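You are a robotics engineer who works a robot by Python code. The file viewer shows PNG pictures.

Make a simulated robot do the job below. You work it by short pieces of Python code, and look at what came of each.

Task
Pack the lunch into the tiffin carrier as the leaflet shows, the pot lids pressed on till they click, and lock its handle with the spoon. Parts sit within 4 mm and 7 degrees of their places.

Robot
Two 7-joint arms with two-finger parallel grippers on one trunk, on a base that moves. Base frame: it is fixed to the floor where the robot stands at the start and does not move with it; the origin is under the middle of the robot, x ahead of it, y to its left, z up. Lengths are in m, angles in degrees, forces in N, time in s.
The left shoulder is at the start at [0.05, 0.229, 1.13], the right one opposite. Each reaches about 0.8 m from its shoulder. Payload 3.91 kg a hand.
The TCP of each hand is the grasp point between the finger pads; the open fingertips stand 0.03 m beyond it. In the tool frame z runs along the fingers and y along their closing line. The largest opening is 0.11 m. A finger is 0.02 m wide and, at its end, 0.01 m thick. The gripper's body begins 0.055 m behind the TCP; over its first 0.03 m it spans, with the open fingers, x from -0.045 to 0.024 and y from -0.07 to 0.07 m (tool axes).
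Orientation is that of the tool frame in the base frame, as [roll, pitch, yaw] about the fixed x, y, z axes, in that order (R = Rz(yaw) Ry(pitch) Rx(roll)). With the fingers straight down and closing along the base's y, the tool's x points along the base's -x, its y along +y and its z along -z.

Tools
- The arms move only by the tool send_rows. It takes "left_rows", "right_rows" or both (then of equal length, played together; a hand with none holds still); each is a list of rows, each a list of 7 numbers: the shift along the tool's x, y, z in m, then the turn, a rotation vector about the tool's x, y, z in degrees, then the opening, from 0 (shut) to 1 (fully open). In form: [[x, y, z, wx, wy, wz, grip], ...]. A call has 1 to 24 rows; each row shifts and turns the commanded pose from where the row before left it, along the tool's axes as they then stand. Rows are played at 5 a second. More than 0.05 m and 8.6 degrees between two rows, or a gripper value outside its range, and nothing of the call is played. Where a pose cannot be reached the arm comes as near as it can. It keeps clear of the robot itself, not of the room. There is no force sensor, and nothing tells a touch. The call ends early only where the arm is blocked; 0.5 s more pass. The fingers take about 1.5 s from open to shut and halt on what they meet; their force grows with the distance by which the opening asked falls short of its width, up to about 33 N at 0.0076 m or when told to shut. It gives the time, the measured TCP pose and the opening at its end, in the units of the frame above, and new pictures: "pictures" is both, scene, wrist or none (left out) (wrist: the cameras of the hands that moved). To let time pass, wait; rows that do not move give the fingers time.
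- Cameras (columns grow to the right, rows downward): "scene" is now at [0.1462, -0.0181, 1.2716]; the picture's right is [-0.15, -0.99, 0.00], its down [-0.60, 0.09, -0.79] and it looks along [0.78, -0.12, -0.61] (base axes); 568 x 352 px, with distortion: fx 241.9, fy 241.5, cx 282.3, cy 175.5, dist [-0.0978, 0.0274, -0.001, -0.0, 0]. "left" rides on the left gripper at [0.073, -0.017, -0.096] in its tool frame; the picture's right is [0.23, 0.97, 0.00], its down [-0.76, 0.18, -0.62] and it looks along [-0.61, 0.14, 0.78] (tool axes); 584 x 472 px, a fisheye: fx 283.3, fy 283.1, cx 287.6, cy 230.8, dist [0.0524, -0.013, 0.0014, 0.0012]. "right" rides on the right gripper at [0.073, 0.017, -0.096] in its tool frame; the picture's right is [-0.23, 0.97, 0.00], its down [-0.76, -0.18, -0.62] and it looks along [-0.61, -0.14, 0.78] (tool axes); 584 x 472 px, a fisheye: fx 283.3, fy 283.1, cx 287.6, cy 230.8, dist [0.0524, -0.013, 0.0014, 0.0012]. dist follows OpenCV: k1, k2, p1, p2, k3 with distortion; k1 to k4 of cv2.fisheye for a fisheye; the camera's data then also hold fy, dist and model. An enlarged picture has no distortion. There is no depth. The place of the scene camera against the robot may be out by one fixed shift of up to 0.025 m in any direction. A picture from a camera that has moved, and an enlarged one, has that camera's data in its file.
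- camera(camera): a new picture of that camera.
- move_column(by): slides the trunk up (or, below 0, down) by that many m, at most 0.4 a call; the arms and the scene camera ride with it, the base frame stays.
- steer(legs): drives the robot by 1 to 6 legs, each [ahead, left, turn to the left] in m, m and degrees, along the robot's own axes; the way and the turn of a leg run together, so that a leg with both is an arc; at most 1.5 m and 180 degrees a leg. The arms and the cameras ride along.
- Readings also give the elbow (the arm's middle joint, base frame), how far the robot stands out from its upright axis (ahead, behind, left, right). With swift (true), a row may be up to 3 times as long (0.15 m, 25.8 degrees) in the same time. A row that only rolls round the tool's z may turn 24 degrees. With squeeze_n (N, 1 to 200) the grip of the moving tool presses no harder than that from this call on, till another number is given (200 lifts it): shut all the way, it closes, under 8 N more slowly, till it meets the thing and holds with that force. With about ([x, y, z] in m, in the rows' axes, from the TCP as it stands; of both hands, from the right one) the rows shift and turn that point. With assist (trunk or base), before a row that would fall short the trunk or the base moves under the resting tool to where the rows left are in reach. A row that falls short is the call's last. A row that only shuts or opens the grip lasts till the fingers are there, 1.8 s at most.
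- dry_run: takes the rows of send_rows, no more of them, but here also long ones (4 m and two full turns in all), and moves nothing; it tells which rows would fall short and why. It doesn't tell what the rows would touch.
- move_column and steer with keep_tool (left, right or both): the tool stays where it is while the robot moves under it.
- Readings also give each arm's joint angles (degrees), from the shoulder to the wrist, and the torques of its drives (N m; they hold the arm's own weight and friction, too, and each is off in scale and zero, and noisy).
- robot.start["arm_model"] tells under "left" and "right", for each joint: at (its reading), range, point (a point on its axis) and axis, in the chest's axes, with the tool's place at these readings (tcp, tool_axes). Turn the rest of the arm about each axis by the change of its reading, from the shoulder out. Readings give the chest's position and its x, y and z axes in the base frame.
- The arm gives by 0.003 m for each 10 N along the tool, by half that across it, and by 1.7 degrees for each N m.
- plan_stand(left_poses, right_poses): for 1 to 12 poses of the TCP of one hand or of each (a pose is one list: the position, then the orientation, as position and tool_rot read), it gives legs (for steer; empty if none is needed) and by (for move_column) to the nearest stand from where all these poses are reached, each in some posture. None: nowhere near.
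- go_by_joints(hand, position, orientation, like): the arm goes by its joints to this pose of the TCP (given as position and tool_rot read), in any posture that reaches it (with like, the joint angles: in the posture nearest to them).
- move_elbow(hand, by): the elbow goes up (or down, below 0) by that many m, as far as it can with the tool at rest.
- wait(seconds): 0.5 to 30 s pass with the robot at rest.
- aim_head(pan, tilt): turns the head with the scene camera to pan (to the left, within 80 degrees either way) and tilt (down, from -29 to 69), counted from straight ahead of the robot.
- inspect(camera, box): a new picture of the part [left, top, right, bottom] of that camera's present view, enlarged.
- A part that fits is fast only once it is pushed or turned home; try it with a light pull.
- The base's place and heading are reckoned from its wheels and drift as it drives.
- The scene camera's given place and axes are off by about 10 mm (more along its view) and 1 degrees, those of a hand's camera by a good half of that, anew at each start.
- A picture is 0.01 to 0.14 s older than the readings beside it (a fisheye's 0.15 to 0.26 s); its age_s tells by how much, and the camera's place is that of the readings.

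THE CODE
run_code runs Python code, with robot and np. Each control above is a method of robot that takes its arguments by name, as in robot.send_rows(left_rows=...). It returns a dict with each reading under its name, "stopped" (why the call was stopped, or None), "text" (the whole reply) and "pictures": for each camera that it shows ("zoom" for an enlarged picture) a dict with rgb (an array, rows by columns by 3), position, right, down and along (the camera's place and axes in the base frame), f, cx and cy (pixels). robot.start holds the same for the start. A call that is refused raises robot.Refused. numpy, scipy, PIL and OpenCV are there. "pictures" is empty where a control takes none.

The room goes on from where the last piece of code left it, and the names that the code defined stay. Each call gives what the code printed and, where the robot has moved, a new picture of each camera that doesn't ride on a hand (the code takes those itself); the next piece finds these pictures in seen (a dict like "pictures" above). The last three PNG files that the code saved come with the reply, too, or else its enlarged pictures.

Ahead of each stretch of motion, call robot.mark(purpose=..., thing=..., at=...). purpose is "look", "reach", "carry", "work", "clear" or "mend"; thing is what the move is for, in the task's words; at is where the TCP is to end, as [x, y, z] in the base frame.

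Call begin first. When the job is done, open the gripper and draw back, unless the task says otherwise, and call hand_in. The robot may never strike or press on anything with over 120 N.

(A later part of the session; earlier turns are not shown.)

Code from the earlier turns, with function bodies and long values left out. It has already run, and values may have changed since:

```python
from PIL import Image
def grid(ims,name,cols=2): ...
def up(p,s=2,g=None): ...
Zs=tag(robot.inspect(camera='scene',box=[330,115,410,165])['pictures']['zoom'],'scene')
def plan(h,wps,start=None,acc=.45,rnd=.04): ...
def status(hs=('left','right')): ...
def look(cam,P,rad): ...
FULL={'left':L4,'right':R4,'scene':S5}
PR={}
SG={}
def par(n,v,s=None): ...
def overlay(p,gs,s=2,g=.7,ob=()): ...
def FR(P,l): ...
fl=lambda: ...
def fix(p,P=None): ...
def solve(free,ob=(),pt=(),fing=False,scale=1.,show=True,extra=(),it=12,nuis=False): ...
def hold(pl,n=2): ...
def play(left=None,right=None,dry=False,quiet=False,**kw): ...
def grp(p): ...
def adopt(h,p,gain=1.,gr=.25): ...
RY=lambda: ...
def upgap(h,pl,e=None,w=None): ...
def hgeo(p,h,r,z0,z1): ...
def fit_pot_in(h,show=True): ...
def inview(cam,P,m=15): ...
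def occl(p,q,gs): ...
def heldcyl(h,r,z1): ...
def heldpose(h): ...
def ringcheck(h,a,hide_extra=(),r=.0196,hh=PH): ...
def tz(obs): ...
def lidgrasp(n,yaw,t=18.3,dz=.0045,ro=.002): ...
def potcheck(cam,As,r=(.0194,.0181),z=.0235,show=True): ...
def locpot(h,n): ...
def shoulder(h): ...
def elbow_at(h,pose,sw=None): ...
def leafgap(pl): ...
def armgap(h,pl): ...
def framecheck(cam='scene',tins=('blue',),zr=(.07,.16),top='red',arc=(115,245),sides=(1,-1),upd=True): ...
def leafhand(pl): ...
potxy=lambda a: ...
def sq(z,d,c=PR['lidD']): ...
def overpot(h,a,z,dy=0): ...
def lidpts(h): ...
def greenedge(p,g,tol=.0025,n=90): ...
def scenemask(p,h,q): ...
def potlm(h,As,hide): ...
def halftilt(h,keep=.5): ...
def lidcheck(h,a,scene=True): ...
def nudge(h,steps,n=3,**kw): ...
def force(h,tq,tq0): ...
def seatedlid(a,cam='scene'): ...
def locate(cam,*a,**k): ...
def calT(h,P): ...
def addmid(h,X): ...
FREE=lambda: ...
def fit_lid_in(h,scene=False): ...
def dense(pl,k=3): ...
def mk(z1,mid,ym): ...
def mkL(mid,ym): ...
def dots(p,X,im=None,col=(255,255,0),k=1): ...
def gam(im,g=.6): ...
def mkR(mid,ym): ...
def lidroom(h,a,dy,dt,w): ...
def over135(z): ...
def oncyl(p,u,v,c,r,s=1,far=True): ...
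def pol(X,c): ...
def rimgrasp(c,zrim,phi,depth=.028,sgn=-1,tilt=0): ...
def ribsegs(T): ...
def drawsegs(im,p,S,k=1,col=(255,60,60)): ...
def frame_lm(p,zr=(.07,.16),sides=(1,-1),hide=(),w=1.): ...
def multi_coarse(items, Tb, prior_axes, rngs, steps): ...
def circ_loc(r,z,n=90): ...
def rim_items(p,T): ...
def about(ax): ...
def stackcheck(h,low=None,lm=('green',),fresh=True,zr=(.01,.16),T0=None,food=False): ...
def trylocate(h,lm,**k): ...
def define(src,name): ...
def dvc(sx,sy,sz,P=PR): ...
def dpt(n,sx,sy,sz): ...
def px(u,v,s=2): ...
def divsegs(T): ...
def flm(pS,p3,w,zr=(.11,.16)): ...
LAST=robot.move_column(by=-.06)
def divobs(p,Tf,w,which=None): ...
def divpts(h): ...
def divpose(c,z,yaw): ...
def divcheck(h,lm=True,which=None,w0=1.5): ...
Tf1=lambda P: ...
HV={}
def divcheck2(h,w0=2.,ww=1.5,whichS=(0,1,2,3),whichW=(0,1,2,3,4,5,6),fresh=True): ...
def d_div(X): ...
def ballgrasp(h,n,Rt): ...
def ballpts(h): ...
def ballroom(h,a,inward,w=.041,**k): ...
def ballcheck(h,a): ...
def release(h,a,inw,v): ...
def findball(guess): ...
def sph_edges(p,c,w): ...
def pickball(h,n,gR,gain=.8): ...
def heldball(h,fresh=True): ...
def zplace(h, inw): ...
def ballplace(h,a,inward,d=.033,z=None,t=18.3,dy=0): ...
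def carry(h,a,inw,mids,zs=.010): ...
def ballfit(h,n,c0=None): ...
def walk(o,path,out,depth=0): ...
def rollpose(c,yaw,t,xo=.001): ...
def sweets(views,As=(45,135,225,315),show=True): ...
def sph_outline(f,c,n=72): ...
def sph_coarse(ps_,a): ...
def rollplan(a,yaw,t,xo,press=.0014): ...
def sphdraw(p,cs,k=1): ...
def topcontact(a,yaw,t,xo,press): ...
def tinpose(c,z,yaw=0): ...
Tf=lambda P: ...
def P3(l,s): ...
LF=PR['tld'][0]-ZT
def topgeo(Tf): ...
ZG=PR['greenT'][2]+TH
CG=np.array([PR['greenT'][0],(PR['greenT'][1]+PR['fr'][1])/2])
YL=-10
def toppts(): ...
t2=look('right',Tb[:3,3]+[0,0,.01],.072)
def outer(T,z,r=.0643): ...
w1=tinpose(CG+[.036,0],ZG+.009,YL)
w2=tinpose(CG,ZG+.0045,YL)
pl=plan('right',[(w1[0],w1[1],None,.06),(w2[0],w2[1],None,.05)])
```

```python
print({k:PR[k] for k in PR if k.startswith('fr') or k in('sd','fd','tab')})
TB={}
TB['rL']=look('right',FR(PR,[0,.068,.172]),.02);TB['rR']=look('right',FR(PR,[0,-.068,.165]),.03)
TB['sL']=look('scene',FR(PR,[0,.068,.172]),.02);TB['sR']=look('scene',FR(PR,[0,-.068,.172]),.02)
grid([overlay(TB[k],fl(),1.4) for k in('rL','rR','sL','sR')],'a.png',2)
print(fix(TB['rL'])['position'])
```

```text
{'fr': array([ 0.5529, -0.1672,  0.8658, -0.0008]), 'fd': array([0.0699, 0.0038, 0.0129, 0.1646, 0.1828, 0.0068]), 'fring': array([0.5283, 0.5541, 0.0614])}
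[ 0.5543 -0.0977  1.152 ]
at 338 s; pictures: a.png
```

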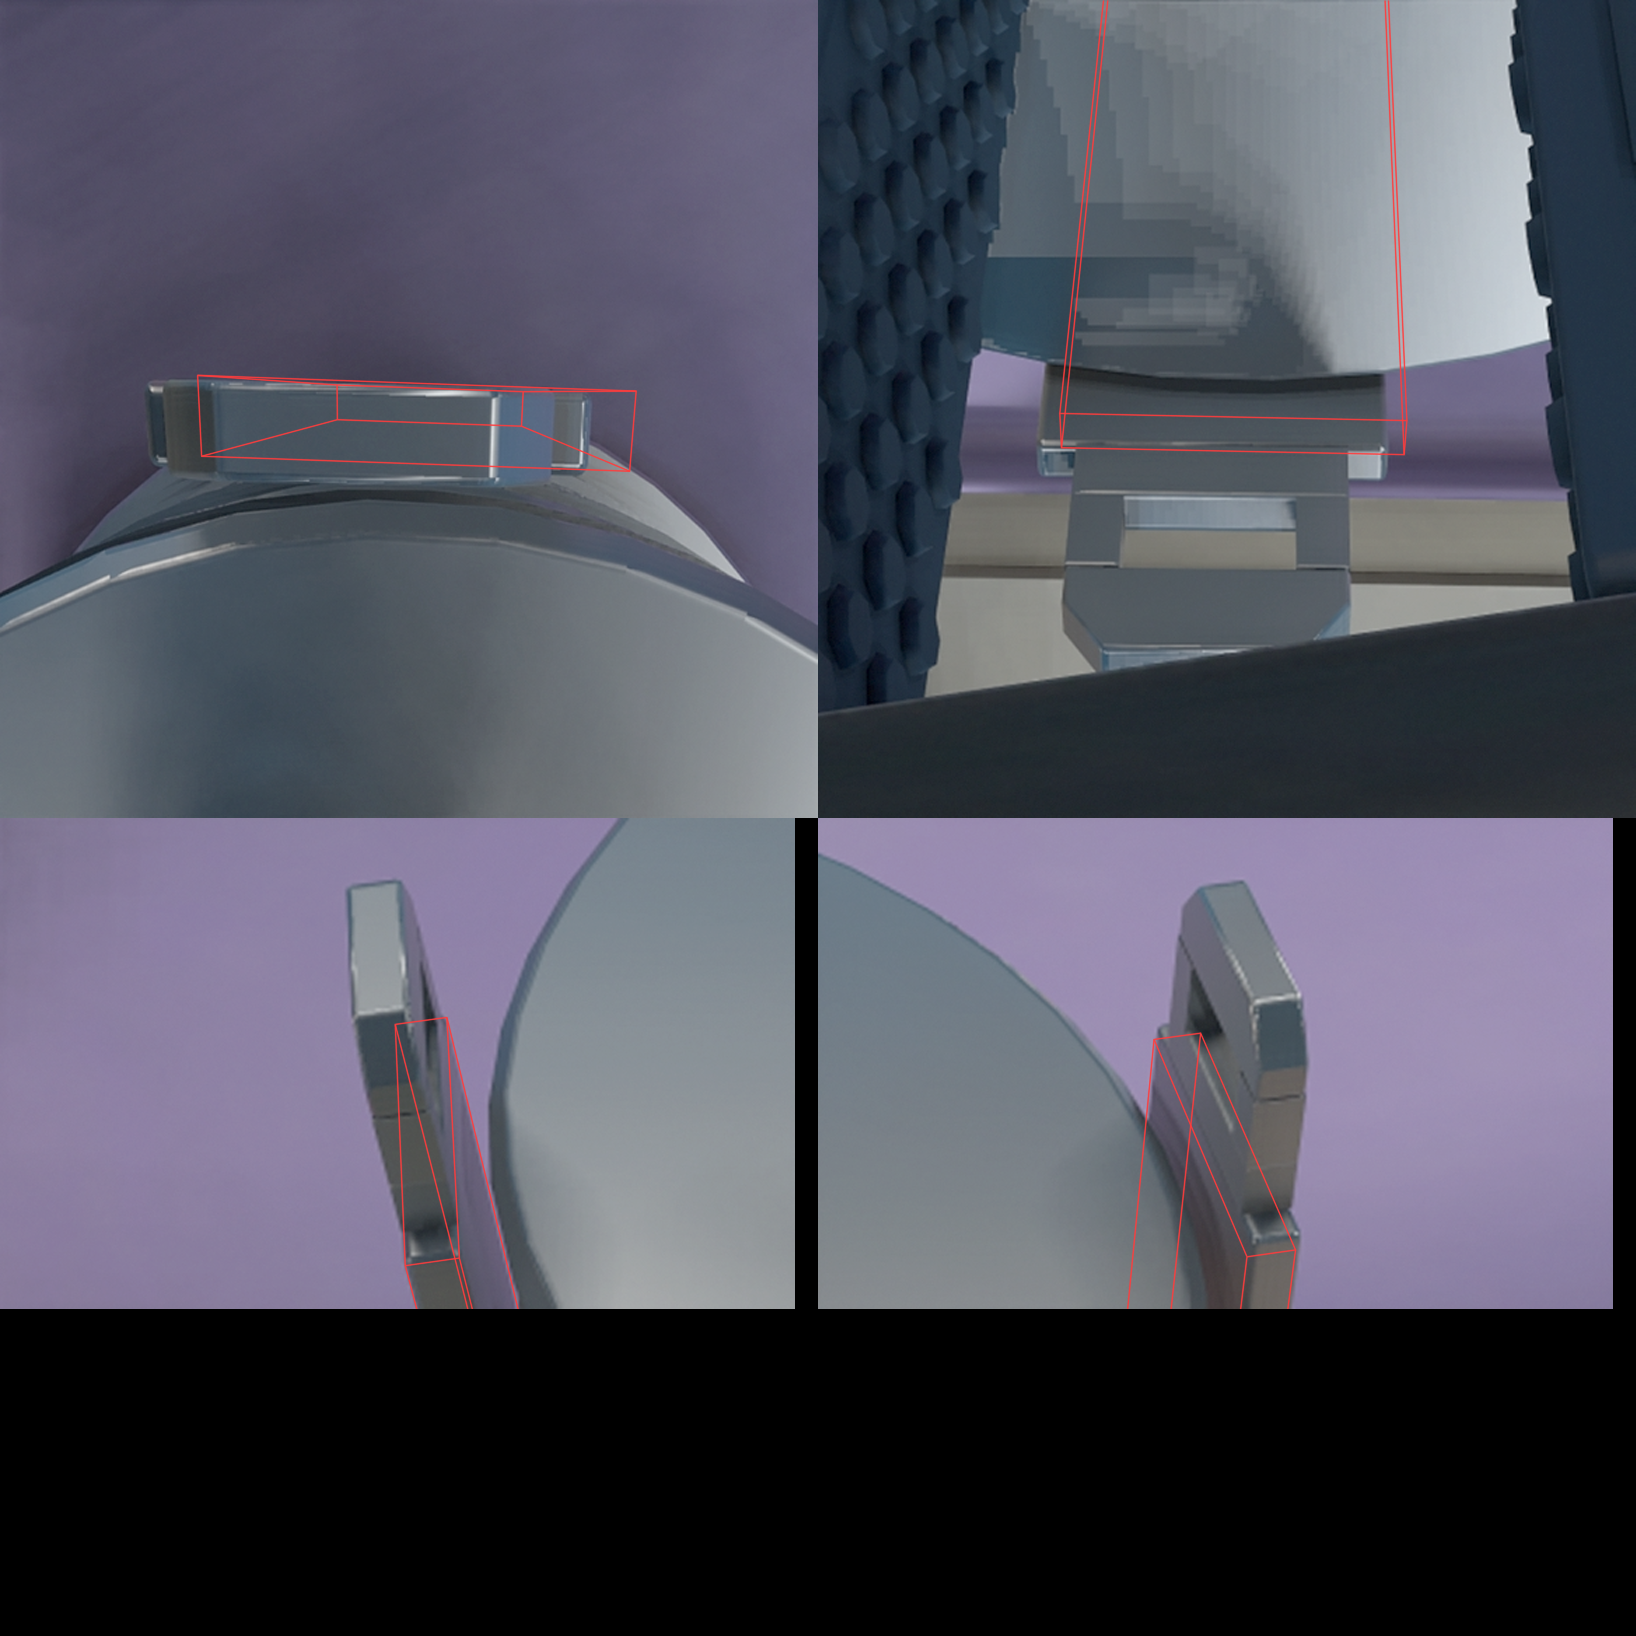

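```python
par('tp',[.5519,-.1672,1.0304,.012],[.003,.003,.002,.02])
par('tb',[.0699,.0039,.013,.0101,.0069,.0182,.0135,.0062,.0054,.0114],[.0003,.0002,.0002,.0003,.0004,.0005,.001,.0003,.0005,.0005])
define('''
def TP(P,l):
    f=P['tp'];return np.array(l,float)@rz(f[3]).T+f[:3]
def tabpt(P,side,sx,io,name):
    Ro,th,w,wt,wtt,ht,hk,ws,z0,z1=P['tb'];y=side*(Ro-(th if io=='i' else 0))
    x,z={'low':(w,-.03),'sh':(w,0),'root':(wt,0),'knee':(wt,hk),'top':(wtt,ht),'s0':(ws,z0),'s1':(ws,z1)}[name]
    return TP(P,[sx*x,y,z])
def tabsegs(P,sides=(1,-1),low=True):
    S=[]
    for s in sides:
        for io in 'io':
            for sx in(1,-1):
                ch=['low']*low+['sh','root','knee','top']
                S+=[(tabpt(P,s,sx,io,a),tabpt(P,s,sx,io,b)) for a,b in zip(ch[:-1],ch[1:])]+[(tabpt(P,s,sx,io,'s0'),tabpt(P,s,sx,io,'s1'))]
            S+=[(tabpt(P,s,1,io,a),tabpt(P,s,-1,io,a)) for a in('top','s0','s1')]
        for sx in(1,-1): S+=[(tabpt(P,s,sx,'i',a),tabpt(P,s,sx,'o',a)) for a in('sh','top','knee')]
    return S
''','tabs')
grid([drawsegs(up(p,1.4,.7),p,tabsegs(PR),1.4) for p in(TB['rL'],TB['rR'],TB['sL'],TB['sR'])],'a.png',2)
im=drawsegs(up(t2,4,.7),t2,tabsegs(PR),4)
Image.fromarray(np.vstack([im[200:600,:1000],up(t2,4,.7)[200:600,:1000]])).save('b.png')
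```

```text
at 338 s; pictures: a.png, b.png
```

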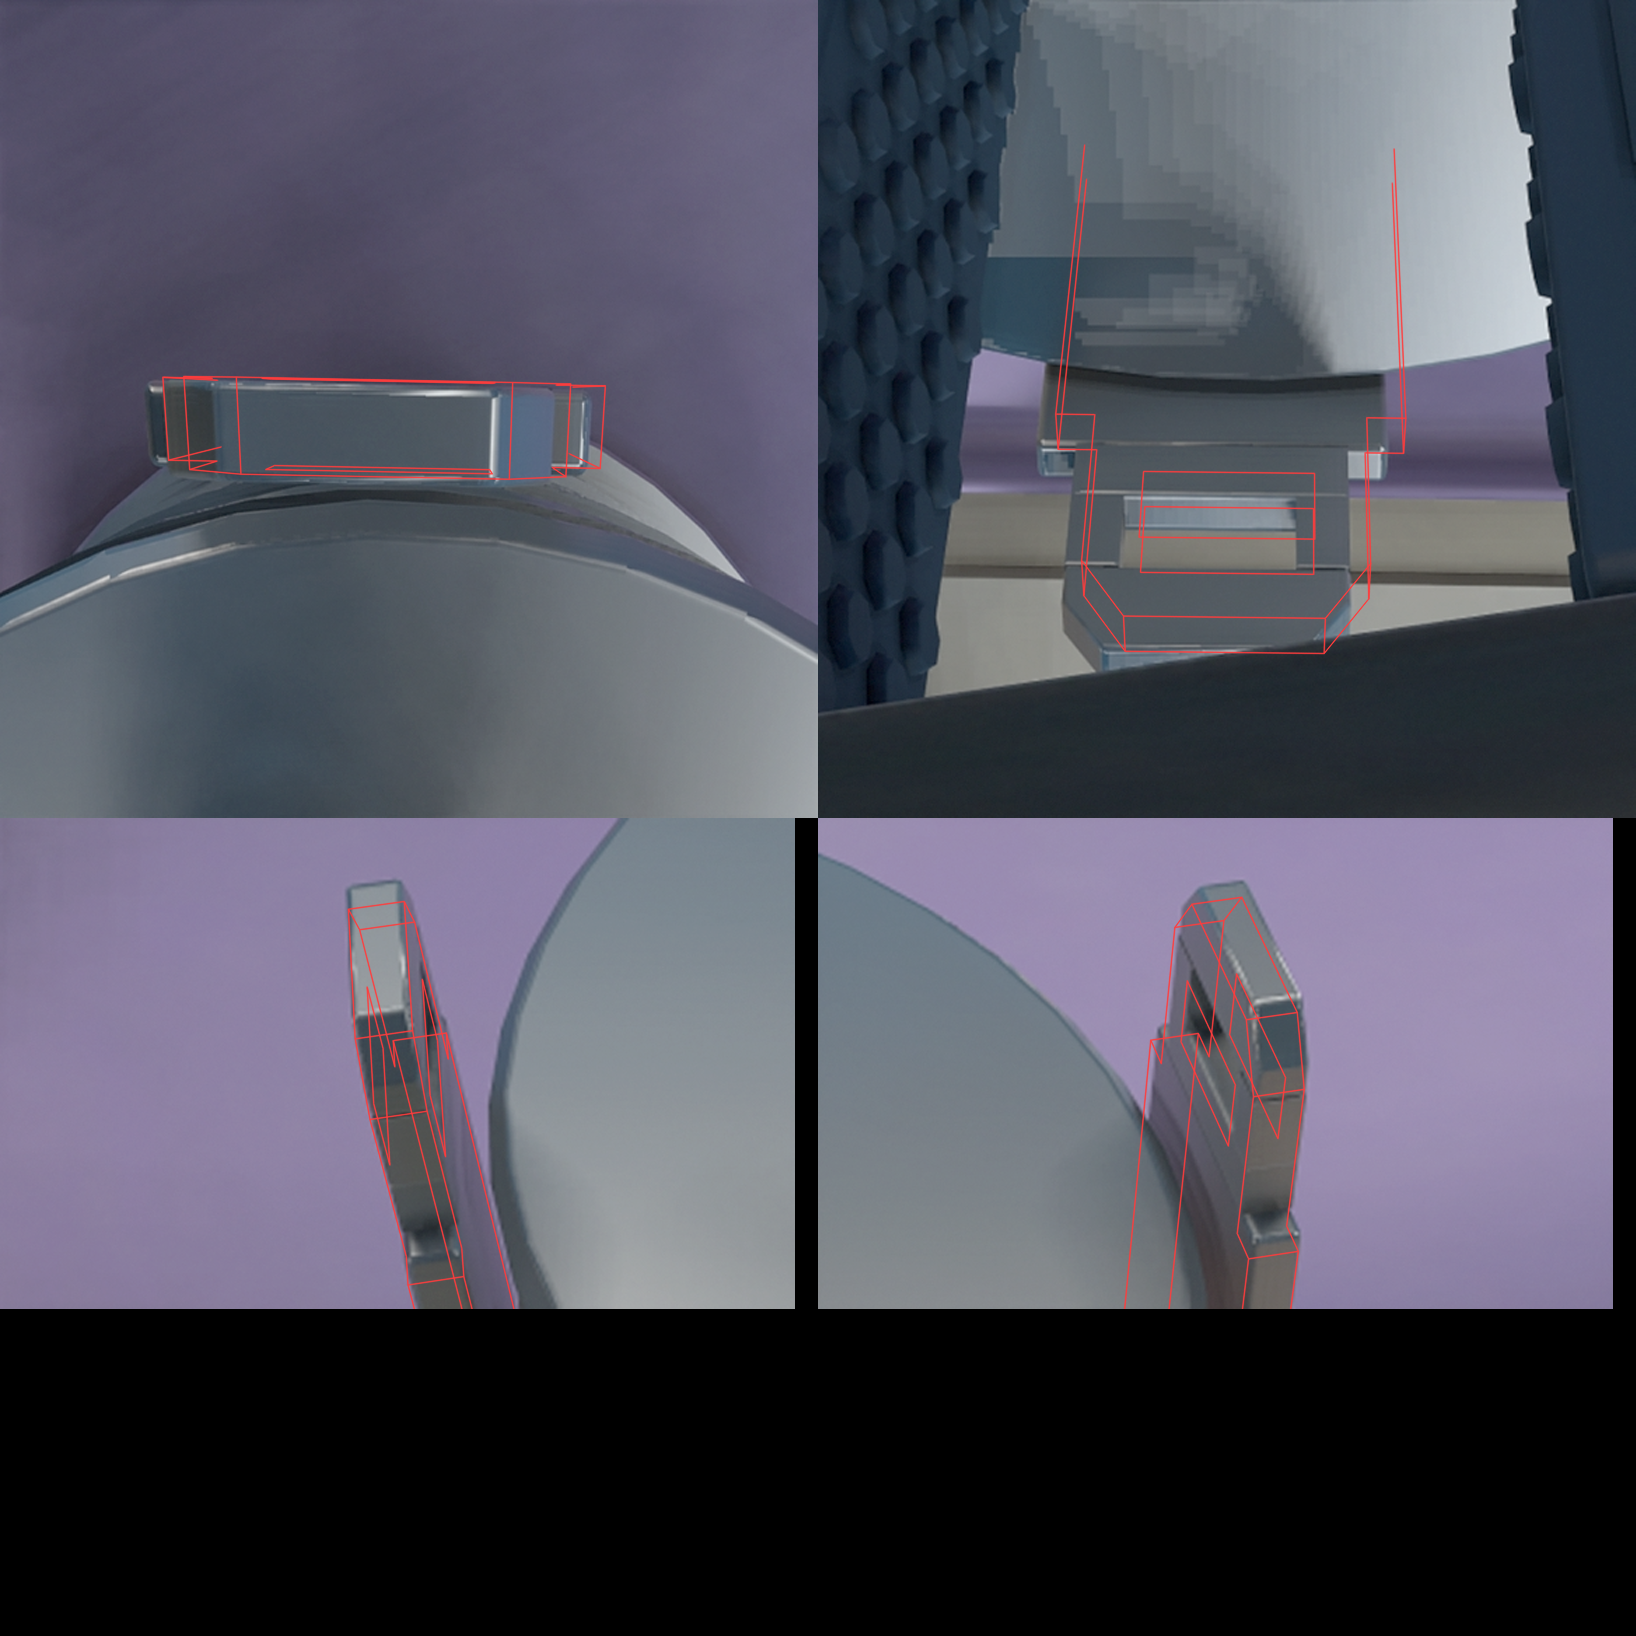

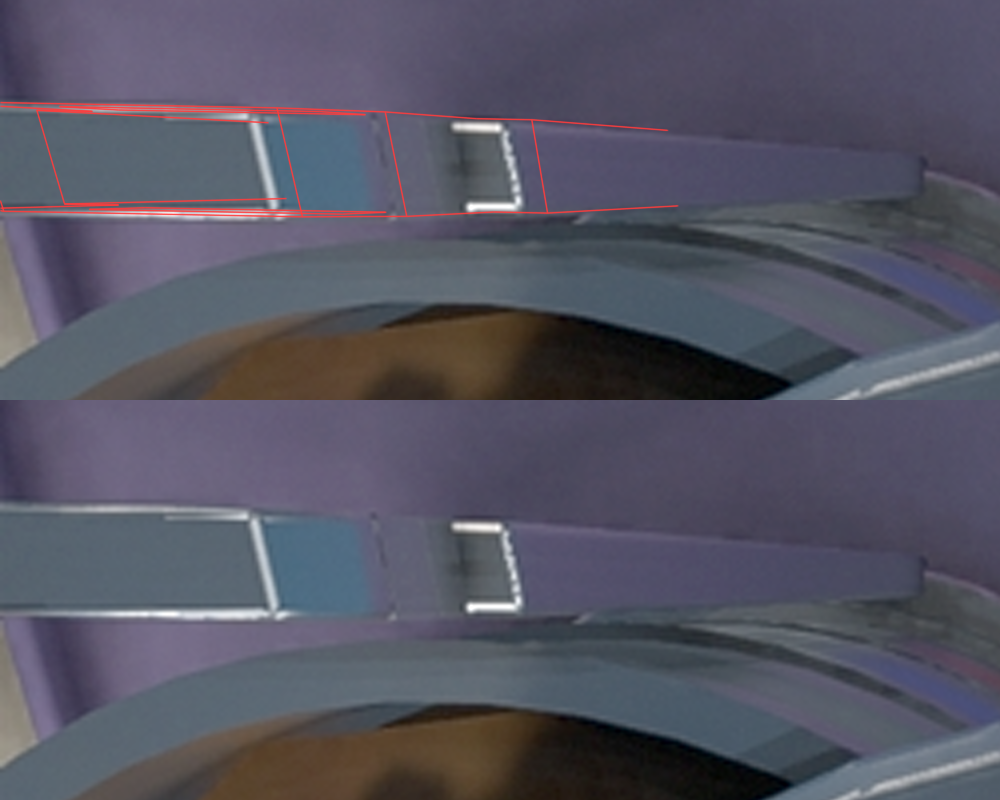

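```python
def tpo(p,side,l,s=1.4,off=(0,0),wt=1.):
    return [(p,(lambda P,a=a:tabpt(P,side,*a)),px(u-off[0],v-off[1],s),wt) for a,(u,v) in l]
oL=tpo(TB['rL'],1,[((1,'o','top'),(499,391)),((1,'i','top'),(496,484)),((-1,'o','top'),(218,382)),((-1,'i','top'),(220,479)),((1,'o','knee'),(553,392)),((1,'i','knee'),(550,482)),((-1,'o','knee'),(165,381)),((-1,'i','knee'),(168,473)),((1,'o','sh'),(592,394)),((1,'i','sh'),(587,472)),((-1,'o','sh'),(147,382)),((-1,'i','sh'),(151,466))])
oR=tpo(TB['rR'],-1,[((-1,'i','sh'),(1039,443)),((1,'i','sh'),(1388,447)),((-1,'o','sh'),(1040,478)),((1,'o','sh'),(1386,480)),((-1,'i','s0'),(1125,497)),((1,'i','s0'),(1297,499)),((-1,'o','s0'),(1124,529)),((1,'o','s0'),(1297,531)),((-1,'i','s1'),(1119,567)),((1,'i','s1'),(1297,569)),((-1,'i','knee'),(1064,598)),((-1,'o','knee'),(1063,632)),((-1,'i','top'),(1102,649)),((1,'i','knee'),(1350,602))],off=(818,0))
sL=tpo(TB['sL'],1,[((1,'o','top'),(347,886)),((1,'i','top'),(401,880)),((-1,'o','top'),(354,1016)),((-1,'i','top'),(407,1010)),((-1,'o','knee'),(367,1087)),((-1,'i','knee'),(420,1082)),((-1,'o','sh'),(407,1262)),((-1,'i','sh'),(460,1256))],off=(0,818))
sR=tpo(TB['sR'],-1,[((1,'i','top'),(1198,887)),((1,'o','top'),(1245,881)),((-1,'i','top'),(1252,1002)),((-1,'o','top'),(1301,995)),((-1,'i','knee'),(1258,1072)),((-1,'o','knee'),(1307,1066)),((-1,'i','sh'),(1252,1241)),((-1,'o','sh'),(1300,1235)),((1,'i','sh'),(1157,1028))],off=(818,818))
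pL=tpo(t2,1,[((1,'o','top'),(256,312)),((1,'i','top'),(280,418)),((1,'o','sh'),(507,321)),((1,'i','sh'),(524,412))],s=4)
gR=grp(TB['rL']);gS=grp(TB['sL']);print(PR[gR],SG[gR]);print(PR[gS],SG[gS])
TABOBS=oL+oR+sL+sR+pL
rs=solve(['tp','tb',gR],[],TABOBS,show=['tp','tb',gR])
print([round(float(np.linalg.norm(r)),1) for r in rs])
print('lid via wrist',heldpose('right')[:3,3]-np.r_[CG,ZG])
grid([drawsegs(up(p,1.4,.7),p,tabsegs(PR),1.4) for p in(TB['rL'],TB['rR'],TB['sL'],TB['sR'])],'a.png',2)
```

```text
[-0.0004  0.0007 -0.0004  0.      0.0002  0.0001] (array([-0.0004,  0.0007, -0.0001,  0.    ,  0.    ,  0.    ]), array([0.0008, 0.0008, 0.0008, 0.0014, 0.0014, 0.0014]))
[ 0.0003  0.0008 -0.0009 -0.0005  0.0006  0.0001] (array([0., 0., 0., 0., 0., 0.]), array([0.0015, 0.0015, 0.0015, 0.0021, 0.0021, 0.0021]))
tp [ 0.5514 -0.1672  1.0326  0.0087] +- [0.1 0.1 0.2 1.2]
tb [0.0698 0.0037 0.0128 0.0099 0.0069 0.0181 0.014  0.0062 0.005  0.0113] +- [0.1 0.1 0.1 0.1 0.1 0.2 0.1 0.1 0.2 0.2]
g196r [ 0.0001  0.0004 -0.0001  0.0003  0.0003  0.0001] +- [0.2 0.2 0.2 1.2 1.2 1.2]
res med 0.15 p90 0.54
[0.4, 0.3, 1.7, 0.4, 0.9, 0.2, 0.5, 1.4, 0.5, 0.5, 0.3, 1.3, 0.5, 0.3, 0.8, 0.4, 0.4, 0.2, 0.7, 0.6, 0.1, 0.2, 0.4, 0.9, 0.4, 0.2, 0.5, 0.4, 0.7, 0.1, 0.9, 0.2, 0.7, 0.5, 0.2, 0.2, 0.2, 0.2, 0.1, 0.2, 0.2, 0.3, 0.7, 0.8, 0.4, 1.6, 1.2]
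lid via wrist [0.0005 0.     0.0043]
at 338 s; pictures: a.png
```

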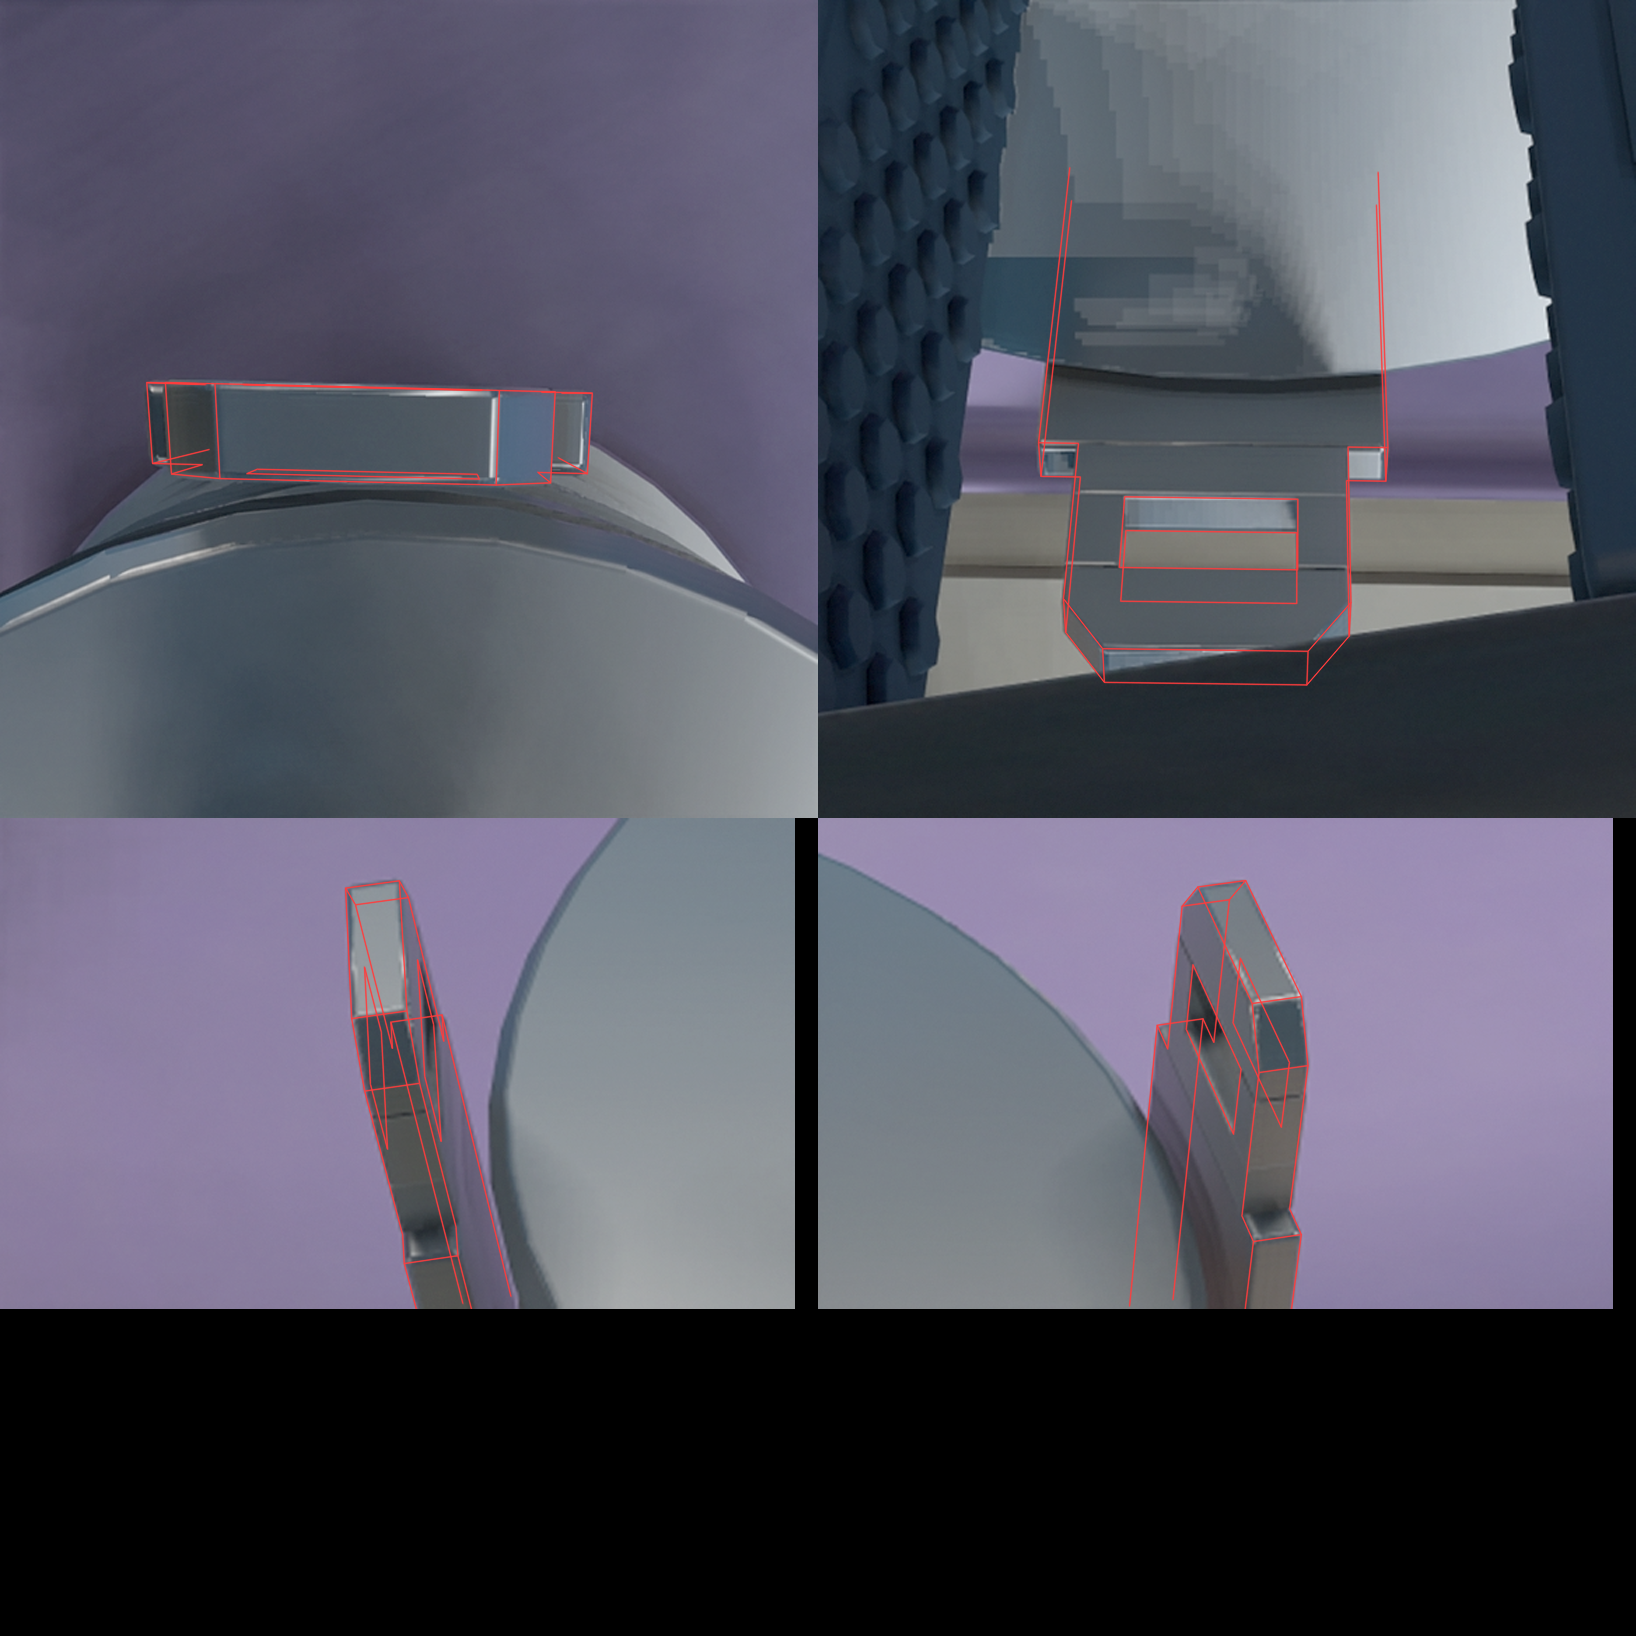

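```python
tq0=np.array(LAST['right_joint torques']) if 'right_joint torques' in LAST else None
print([k for k in LAST if k.startswith('right')])
```

```text
['right_position', 'right_tool_rot', 'right_opening', 'right_joint angles', 'right_joint torques', 'right_elbow', "right joints allow a turn about the tool's z of"]
at 338 s; pictures: none, as the robot has not moved
```

```python
nudge('right',[([-.0004,0,-.002],.02),([-.0004,0,-.009],.02)],n=2)
status(['right']);print(force('right',LAST['right_joint torques'],tq0))
tq1=np.array(LAST['right_joint torques'])
T=topcheck(ws=(1.5,1,.6,.4),green=False)
```

```text
["right joints allow a turn about the tool's z of: [210.0, -150.0]"]
right [ 0.5524 -0.1678  1.0518] [-75.2  -0.1   0.2] err mm [-0.  -1.2 -0.8] deg [-0.24  0.23 -0.04] open 0.0271 q [109.7, 45.2, -100.3, 117.6, -75.9, 87.0, -20.2] elb [ 0.5068 -0.4653  1.2518]
right [ 0.5524 -0.1678  1.0518] [-75.2  -0.1   0.2] err mm [-0.  -1.2 -0.8] deg [-0.24  0.23 -0.04] open 0.0271 q [109.7, 45.2, -100.3, 117.6, -75.9, 87.0, -20.2] elb [ 0.5068 -0.4653  1.2518]
[ 0.2 -0.8  0.2]
lid [ 0.5527 -0.1675  1.0092] - CG [ 0.  -0.3 -4.9] [ -0.15   0.26 -10.01] res [0.1, 0.15, 0.66, 0.61, 0.09, 0.08, 1.35, 0.19] true-CMD [ 0.5 -0.2 -0.3] inh [-0.7 -0.3 43. ]
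at 339 s; pictures: scene, a.png
```

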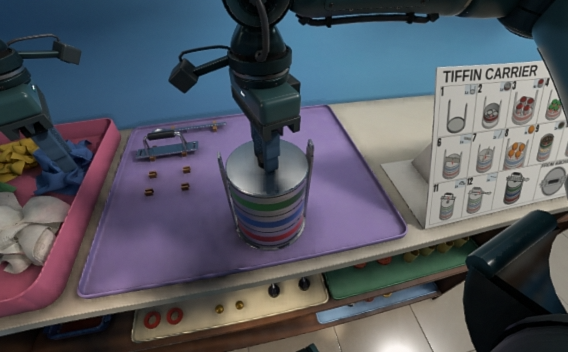

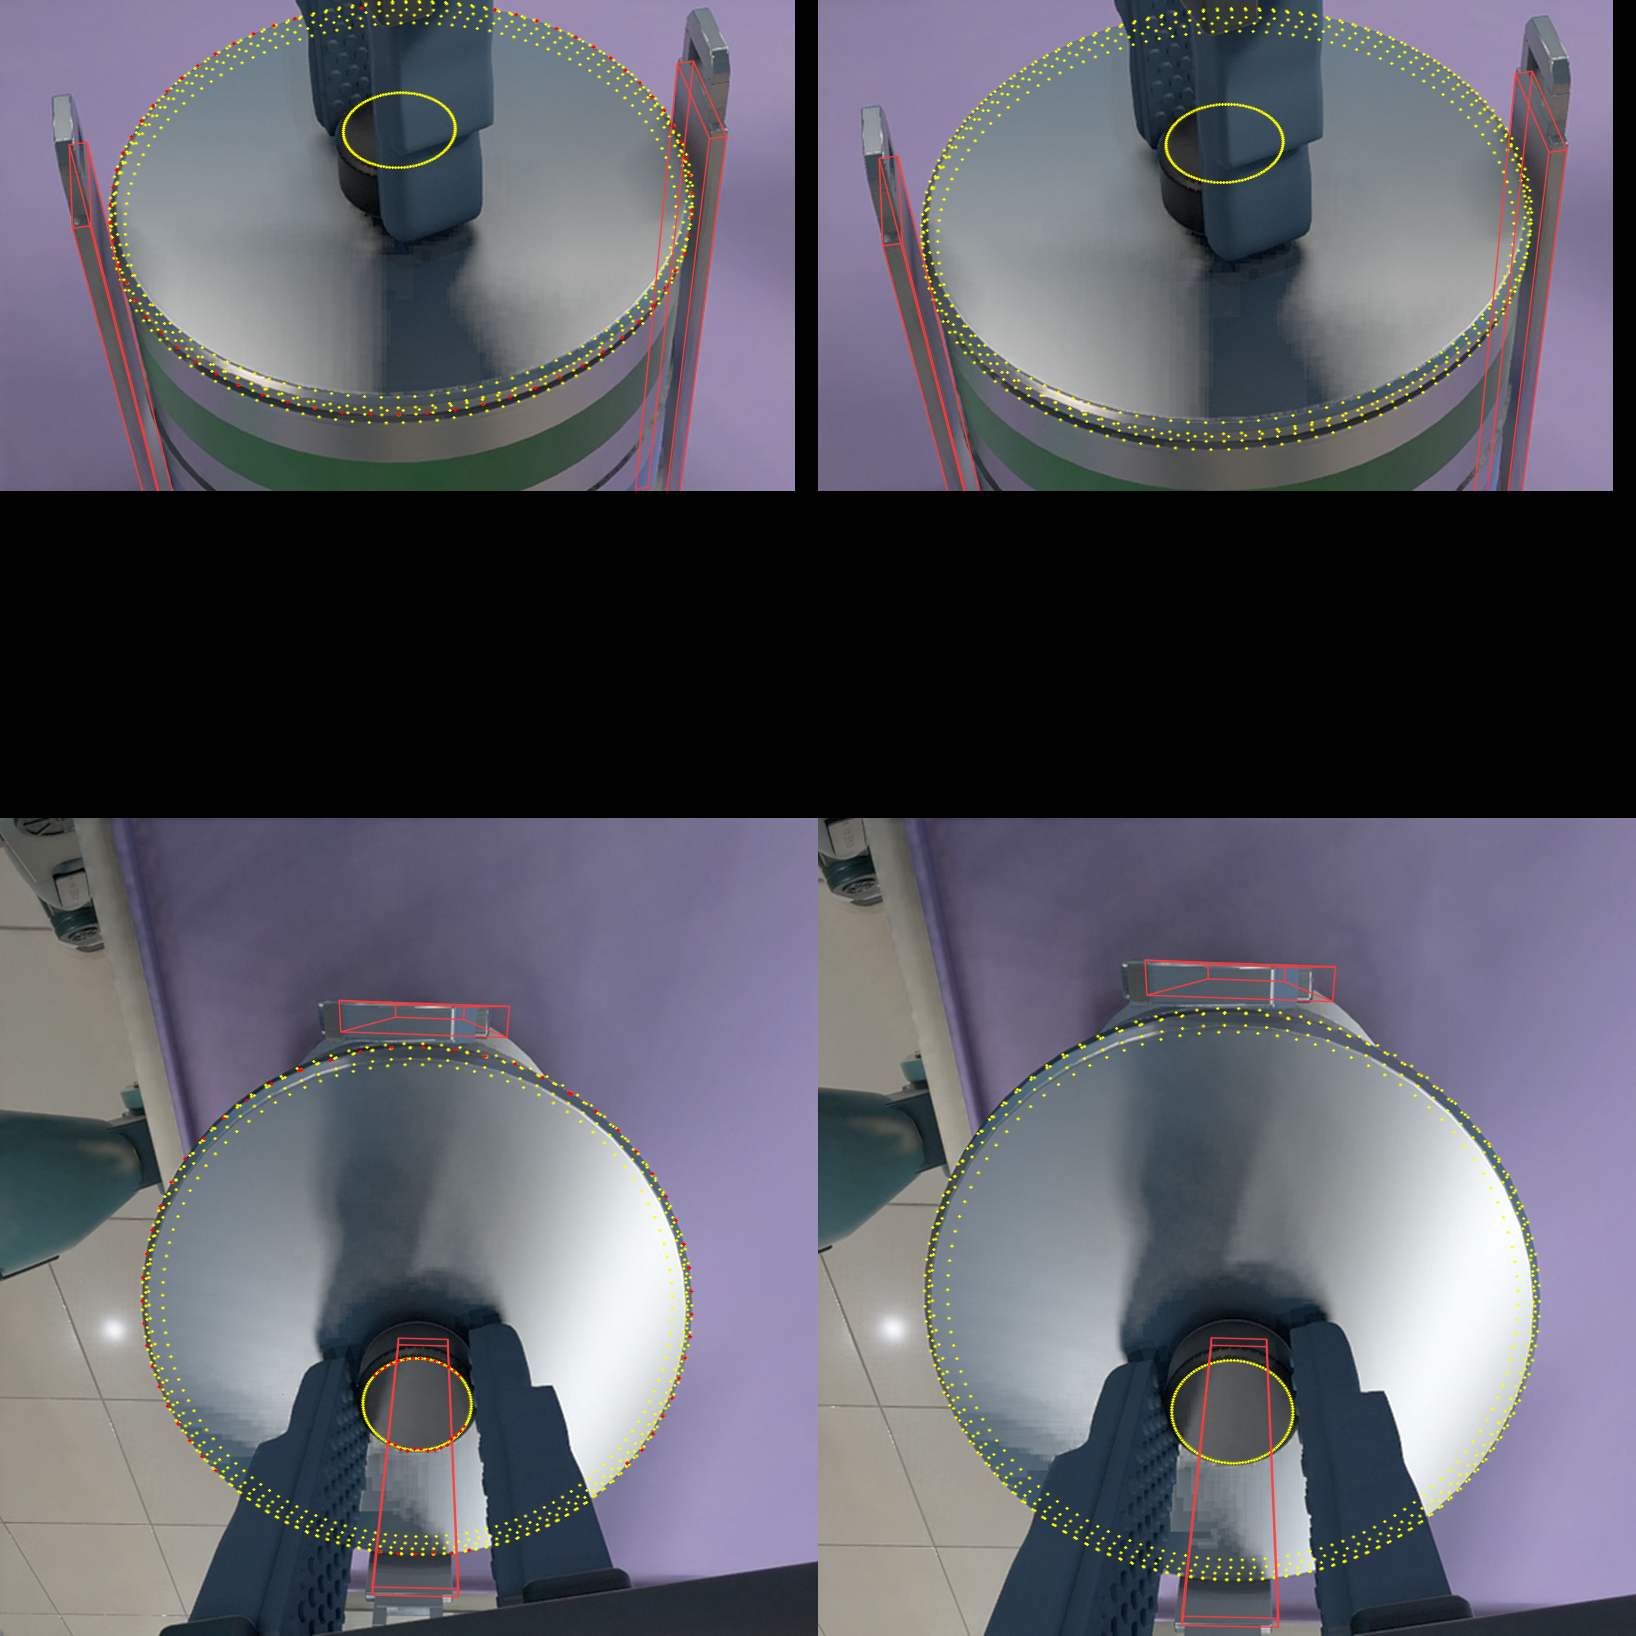

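```python
nudge('right',[([0,0,-.0055],.015)],n=2)
status(['right']);print(force('right',LAST['right_joint torques'],tq1))
T=topcheck(ws=(2,1.5,1,.6,.4),green=False)
pz=look('scene',np.r_[CG+[-.05,0],ZG],.045);grid([up(pz,2,.7)],'b.png',1)
```

```text
["right joints allow a turn about the tool's z of: [210.0, -150.0]"]
right [ 0.553  -0.1665  1.0497] [-75.1  -0.   -0.1] err mm [0.6 0.1 2.6] deg [-0.26 -0.08  0.05] open 0.0271 q [109.5, 45.1, -100.3, 117.6, -76.2, 86.8, -19.9] elb [ 0.5068 -0.4653  1.2518]
right [ 0.553  -0.1665  1.0497] [-75.1  -0.   -0.1] err mm [0.6 0.1 2.6] deg [-0.26 -0.08  0.05] open 0.0271 q [109.5, 45.1, -100.3, 117.6, -76.2, 86.8, -19.9] elb [ 0.5068 -0.4653  1.2518]
[ 0.1  1.2 -8.5]
lid [ 0.5531 -0.1668  1.0068] - CG [ 0.5  0.3 -7.4] [ -0.06  -0.12 -10.09] res [0.22, 0.22, 0.73, 0.71, 0.1, 0.22, 1.13, 0.23] true-CMD [0.8 0.4 2.6] inh [-0.7 -0.3 43. ]
at 340 s; pictures: scene, a.png, b.png
```

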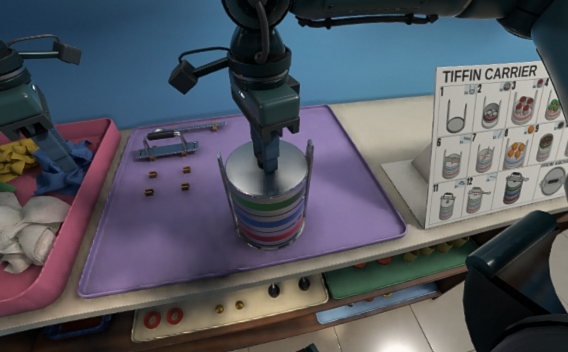

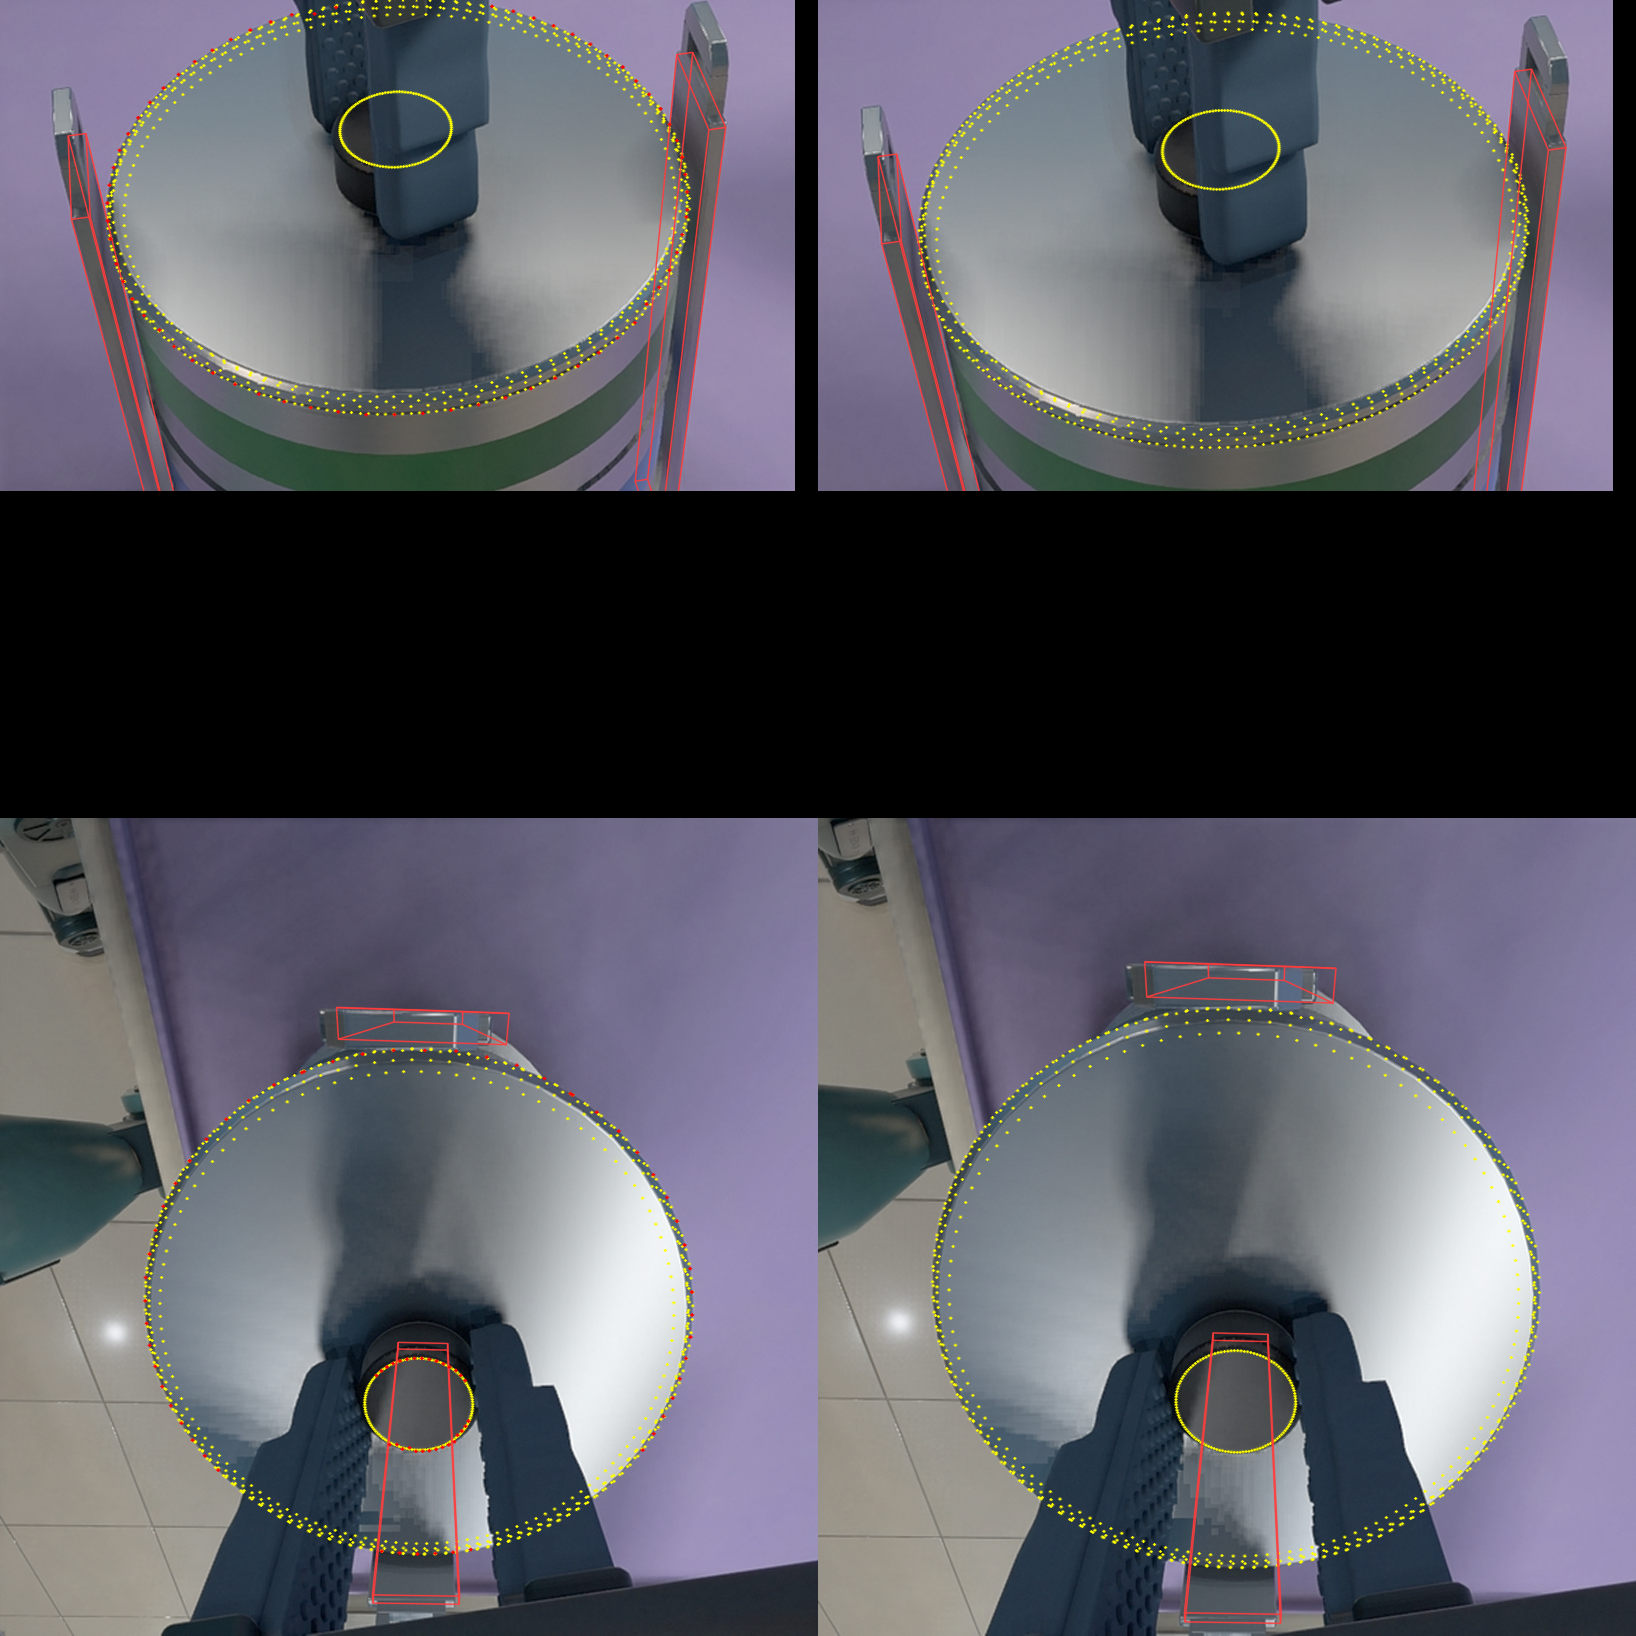

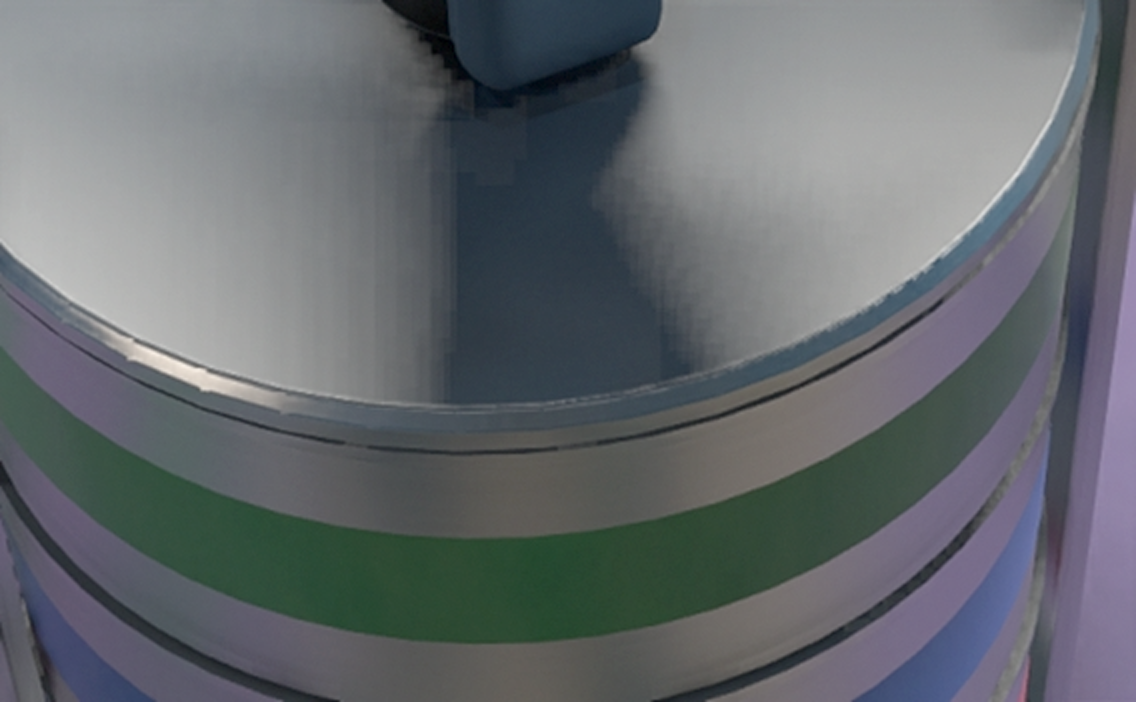

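```python
PR['topT']=np.r_[T[:3,3],0,0,0];SG['topT']=None;ZTOP=T[2,3]
for k,p in HV.items(): f=fix(p);print(k,p['rgb'].shape,np.round(f['position'],3),round(p['f']),p.get('g'))
grid([up(HV[k],1,.7) for k in('a_h','a_hl','a_hr','b_h','s_h','r_h')],'a.png',3)
grid([up(HV[k],1,.7) for k in('a_s','a_s2','b_s','s_s','tip','tip2','tip3','r_s')],'b.png',3)
Image.fromarray(up(Zs,2,.8)).save('c.png')
```

```text
a_h (584, 584, 3) [ 0.74  -0.004  1.027] 252 g126l
a_hl (584, 584, 3) [ 0.74  -0.004  1.027] 1981 g126l
a_hr (584, 584, 3) [ 0.74  -0.004  1.027] 1047 g126l
a_s (584, 584, 3) [ 0.74  -0.004  1.027] 295 g126l
a_s2 (584, 584, 3) [ 0.74  -0.004  1.027] 348 g126l
s_h (351, 568, 3) [ 0.285 -0.135  1.277] 1764 g127s
s_s (351, 568, 3) [ 0.285 -0.135  1.277] 1647 g127s
b_h (584, 584, 3) [ 0.74  -0.002  1.007] 242 g128l
b_s (584, 584, 3) [ 0.74  -0.002  1.007] 286 g128l
tip (584, 584, 3) [ 0.785 -0.22   0.987] 408 g150r
tip2 (584, 584, 3) [ 0.756 -0.091  1.019] 1778 g154r
r_s (584, 584, 3) [ 0.756 -0.091  1.019] 283 g154r
tip3 (584, 584, 3) [ 0.754 -0.089  0.985] 1545 g155r
r_h (584, 584, 3) [ 0.787 -0.033  1.05 ] 1083 g158r
at 340 s; pictures: a.png, b.png, c.png
```

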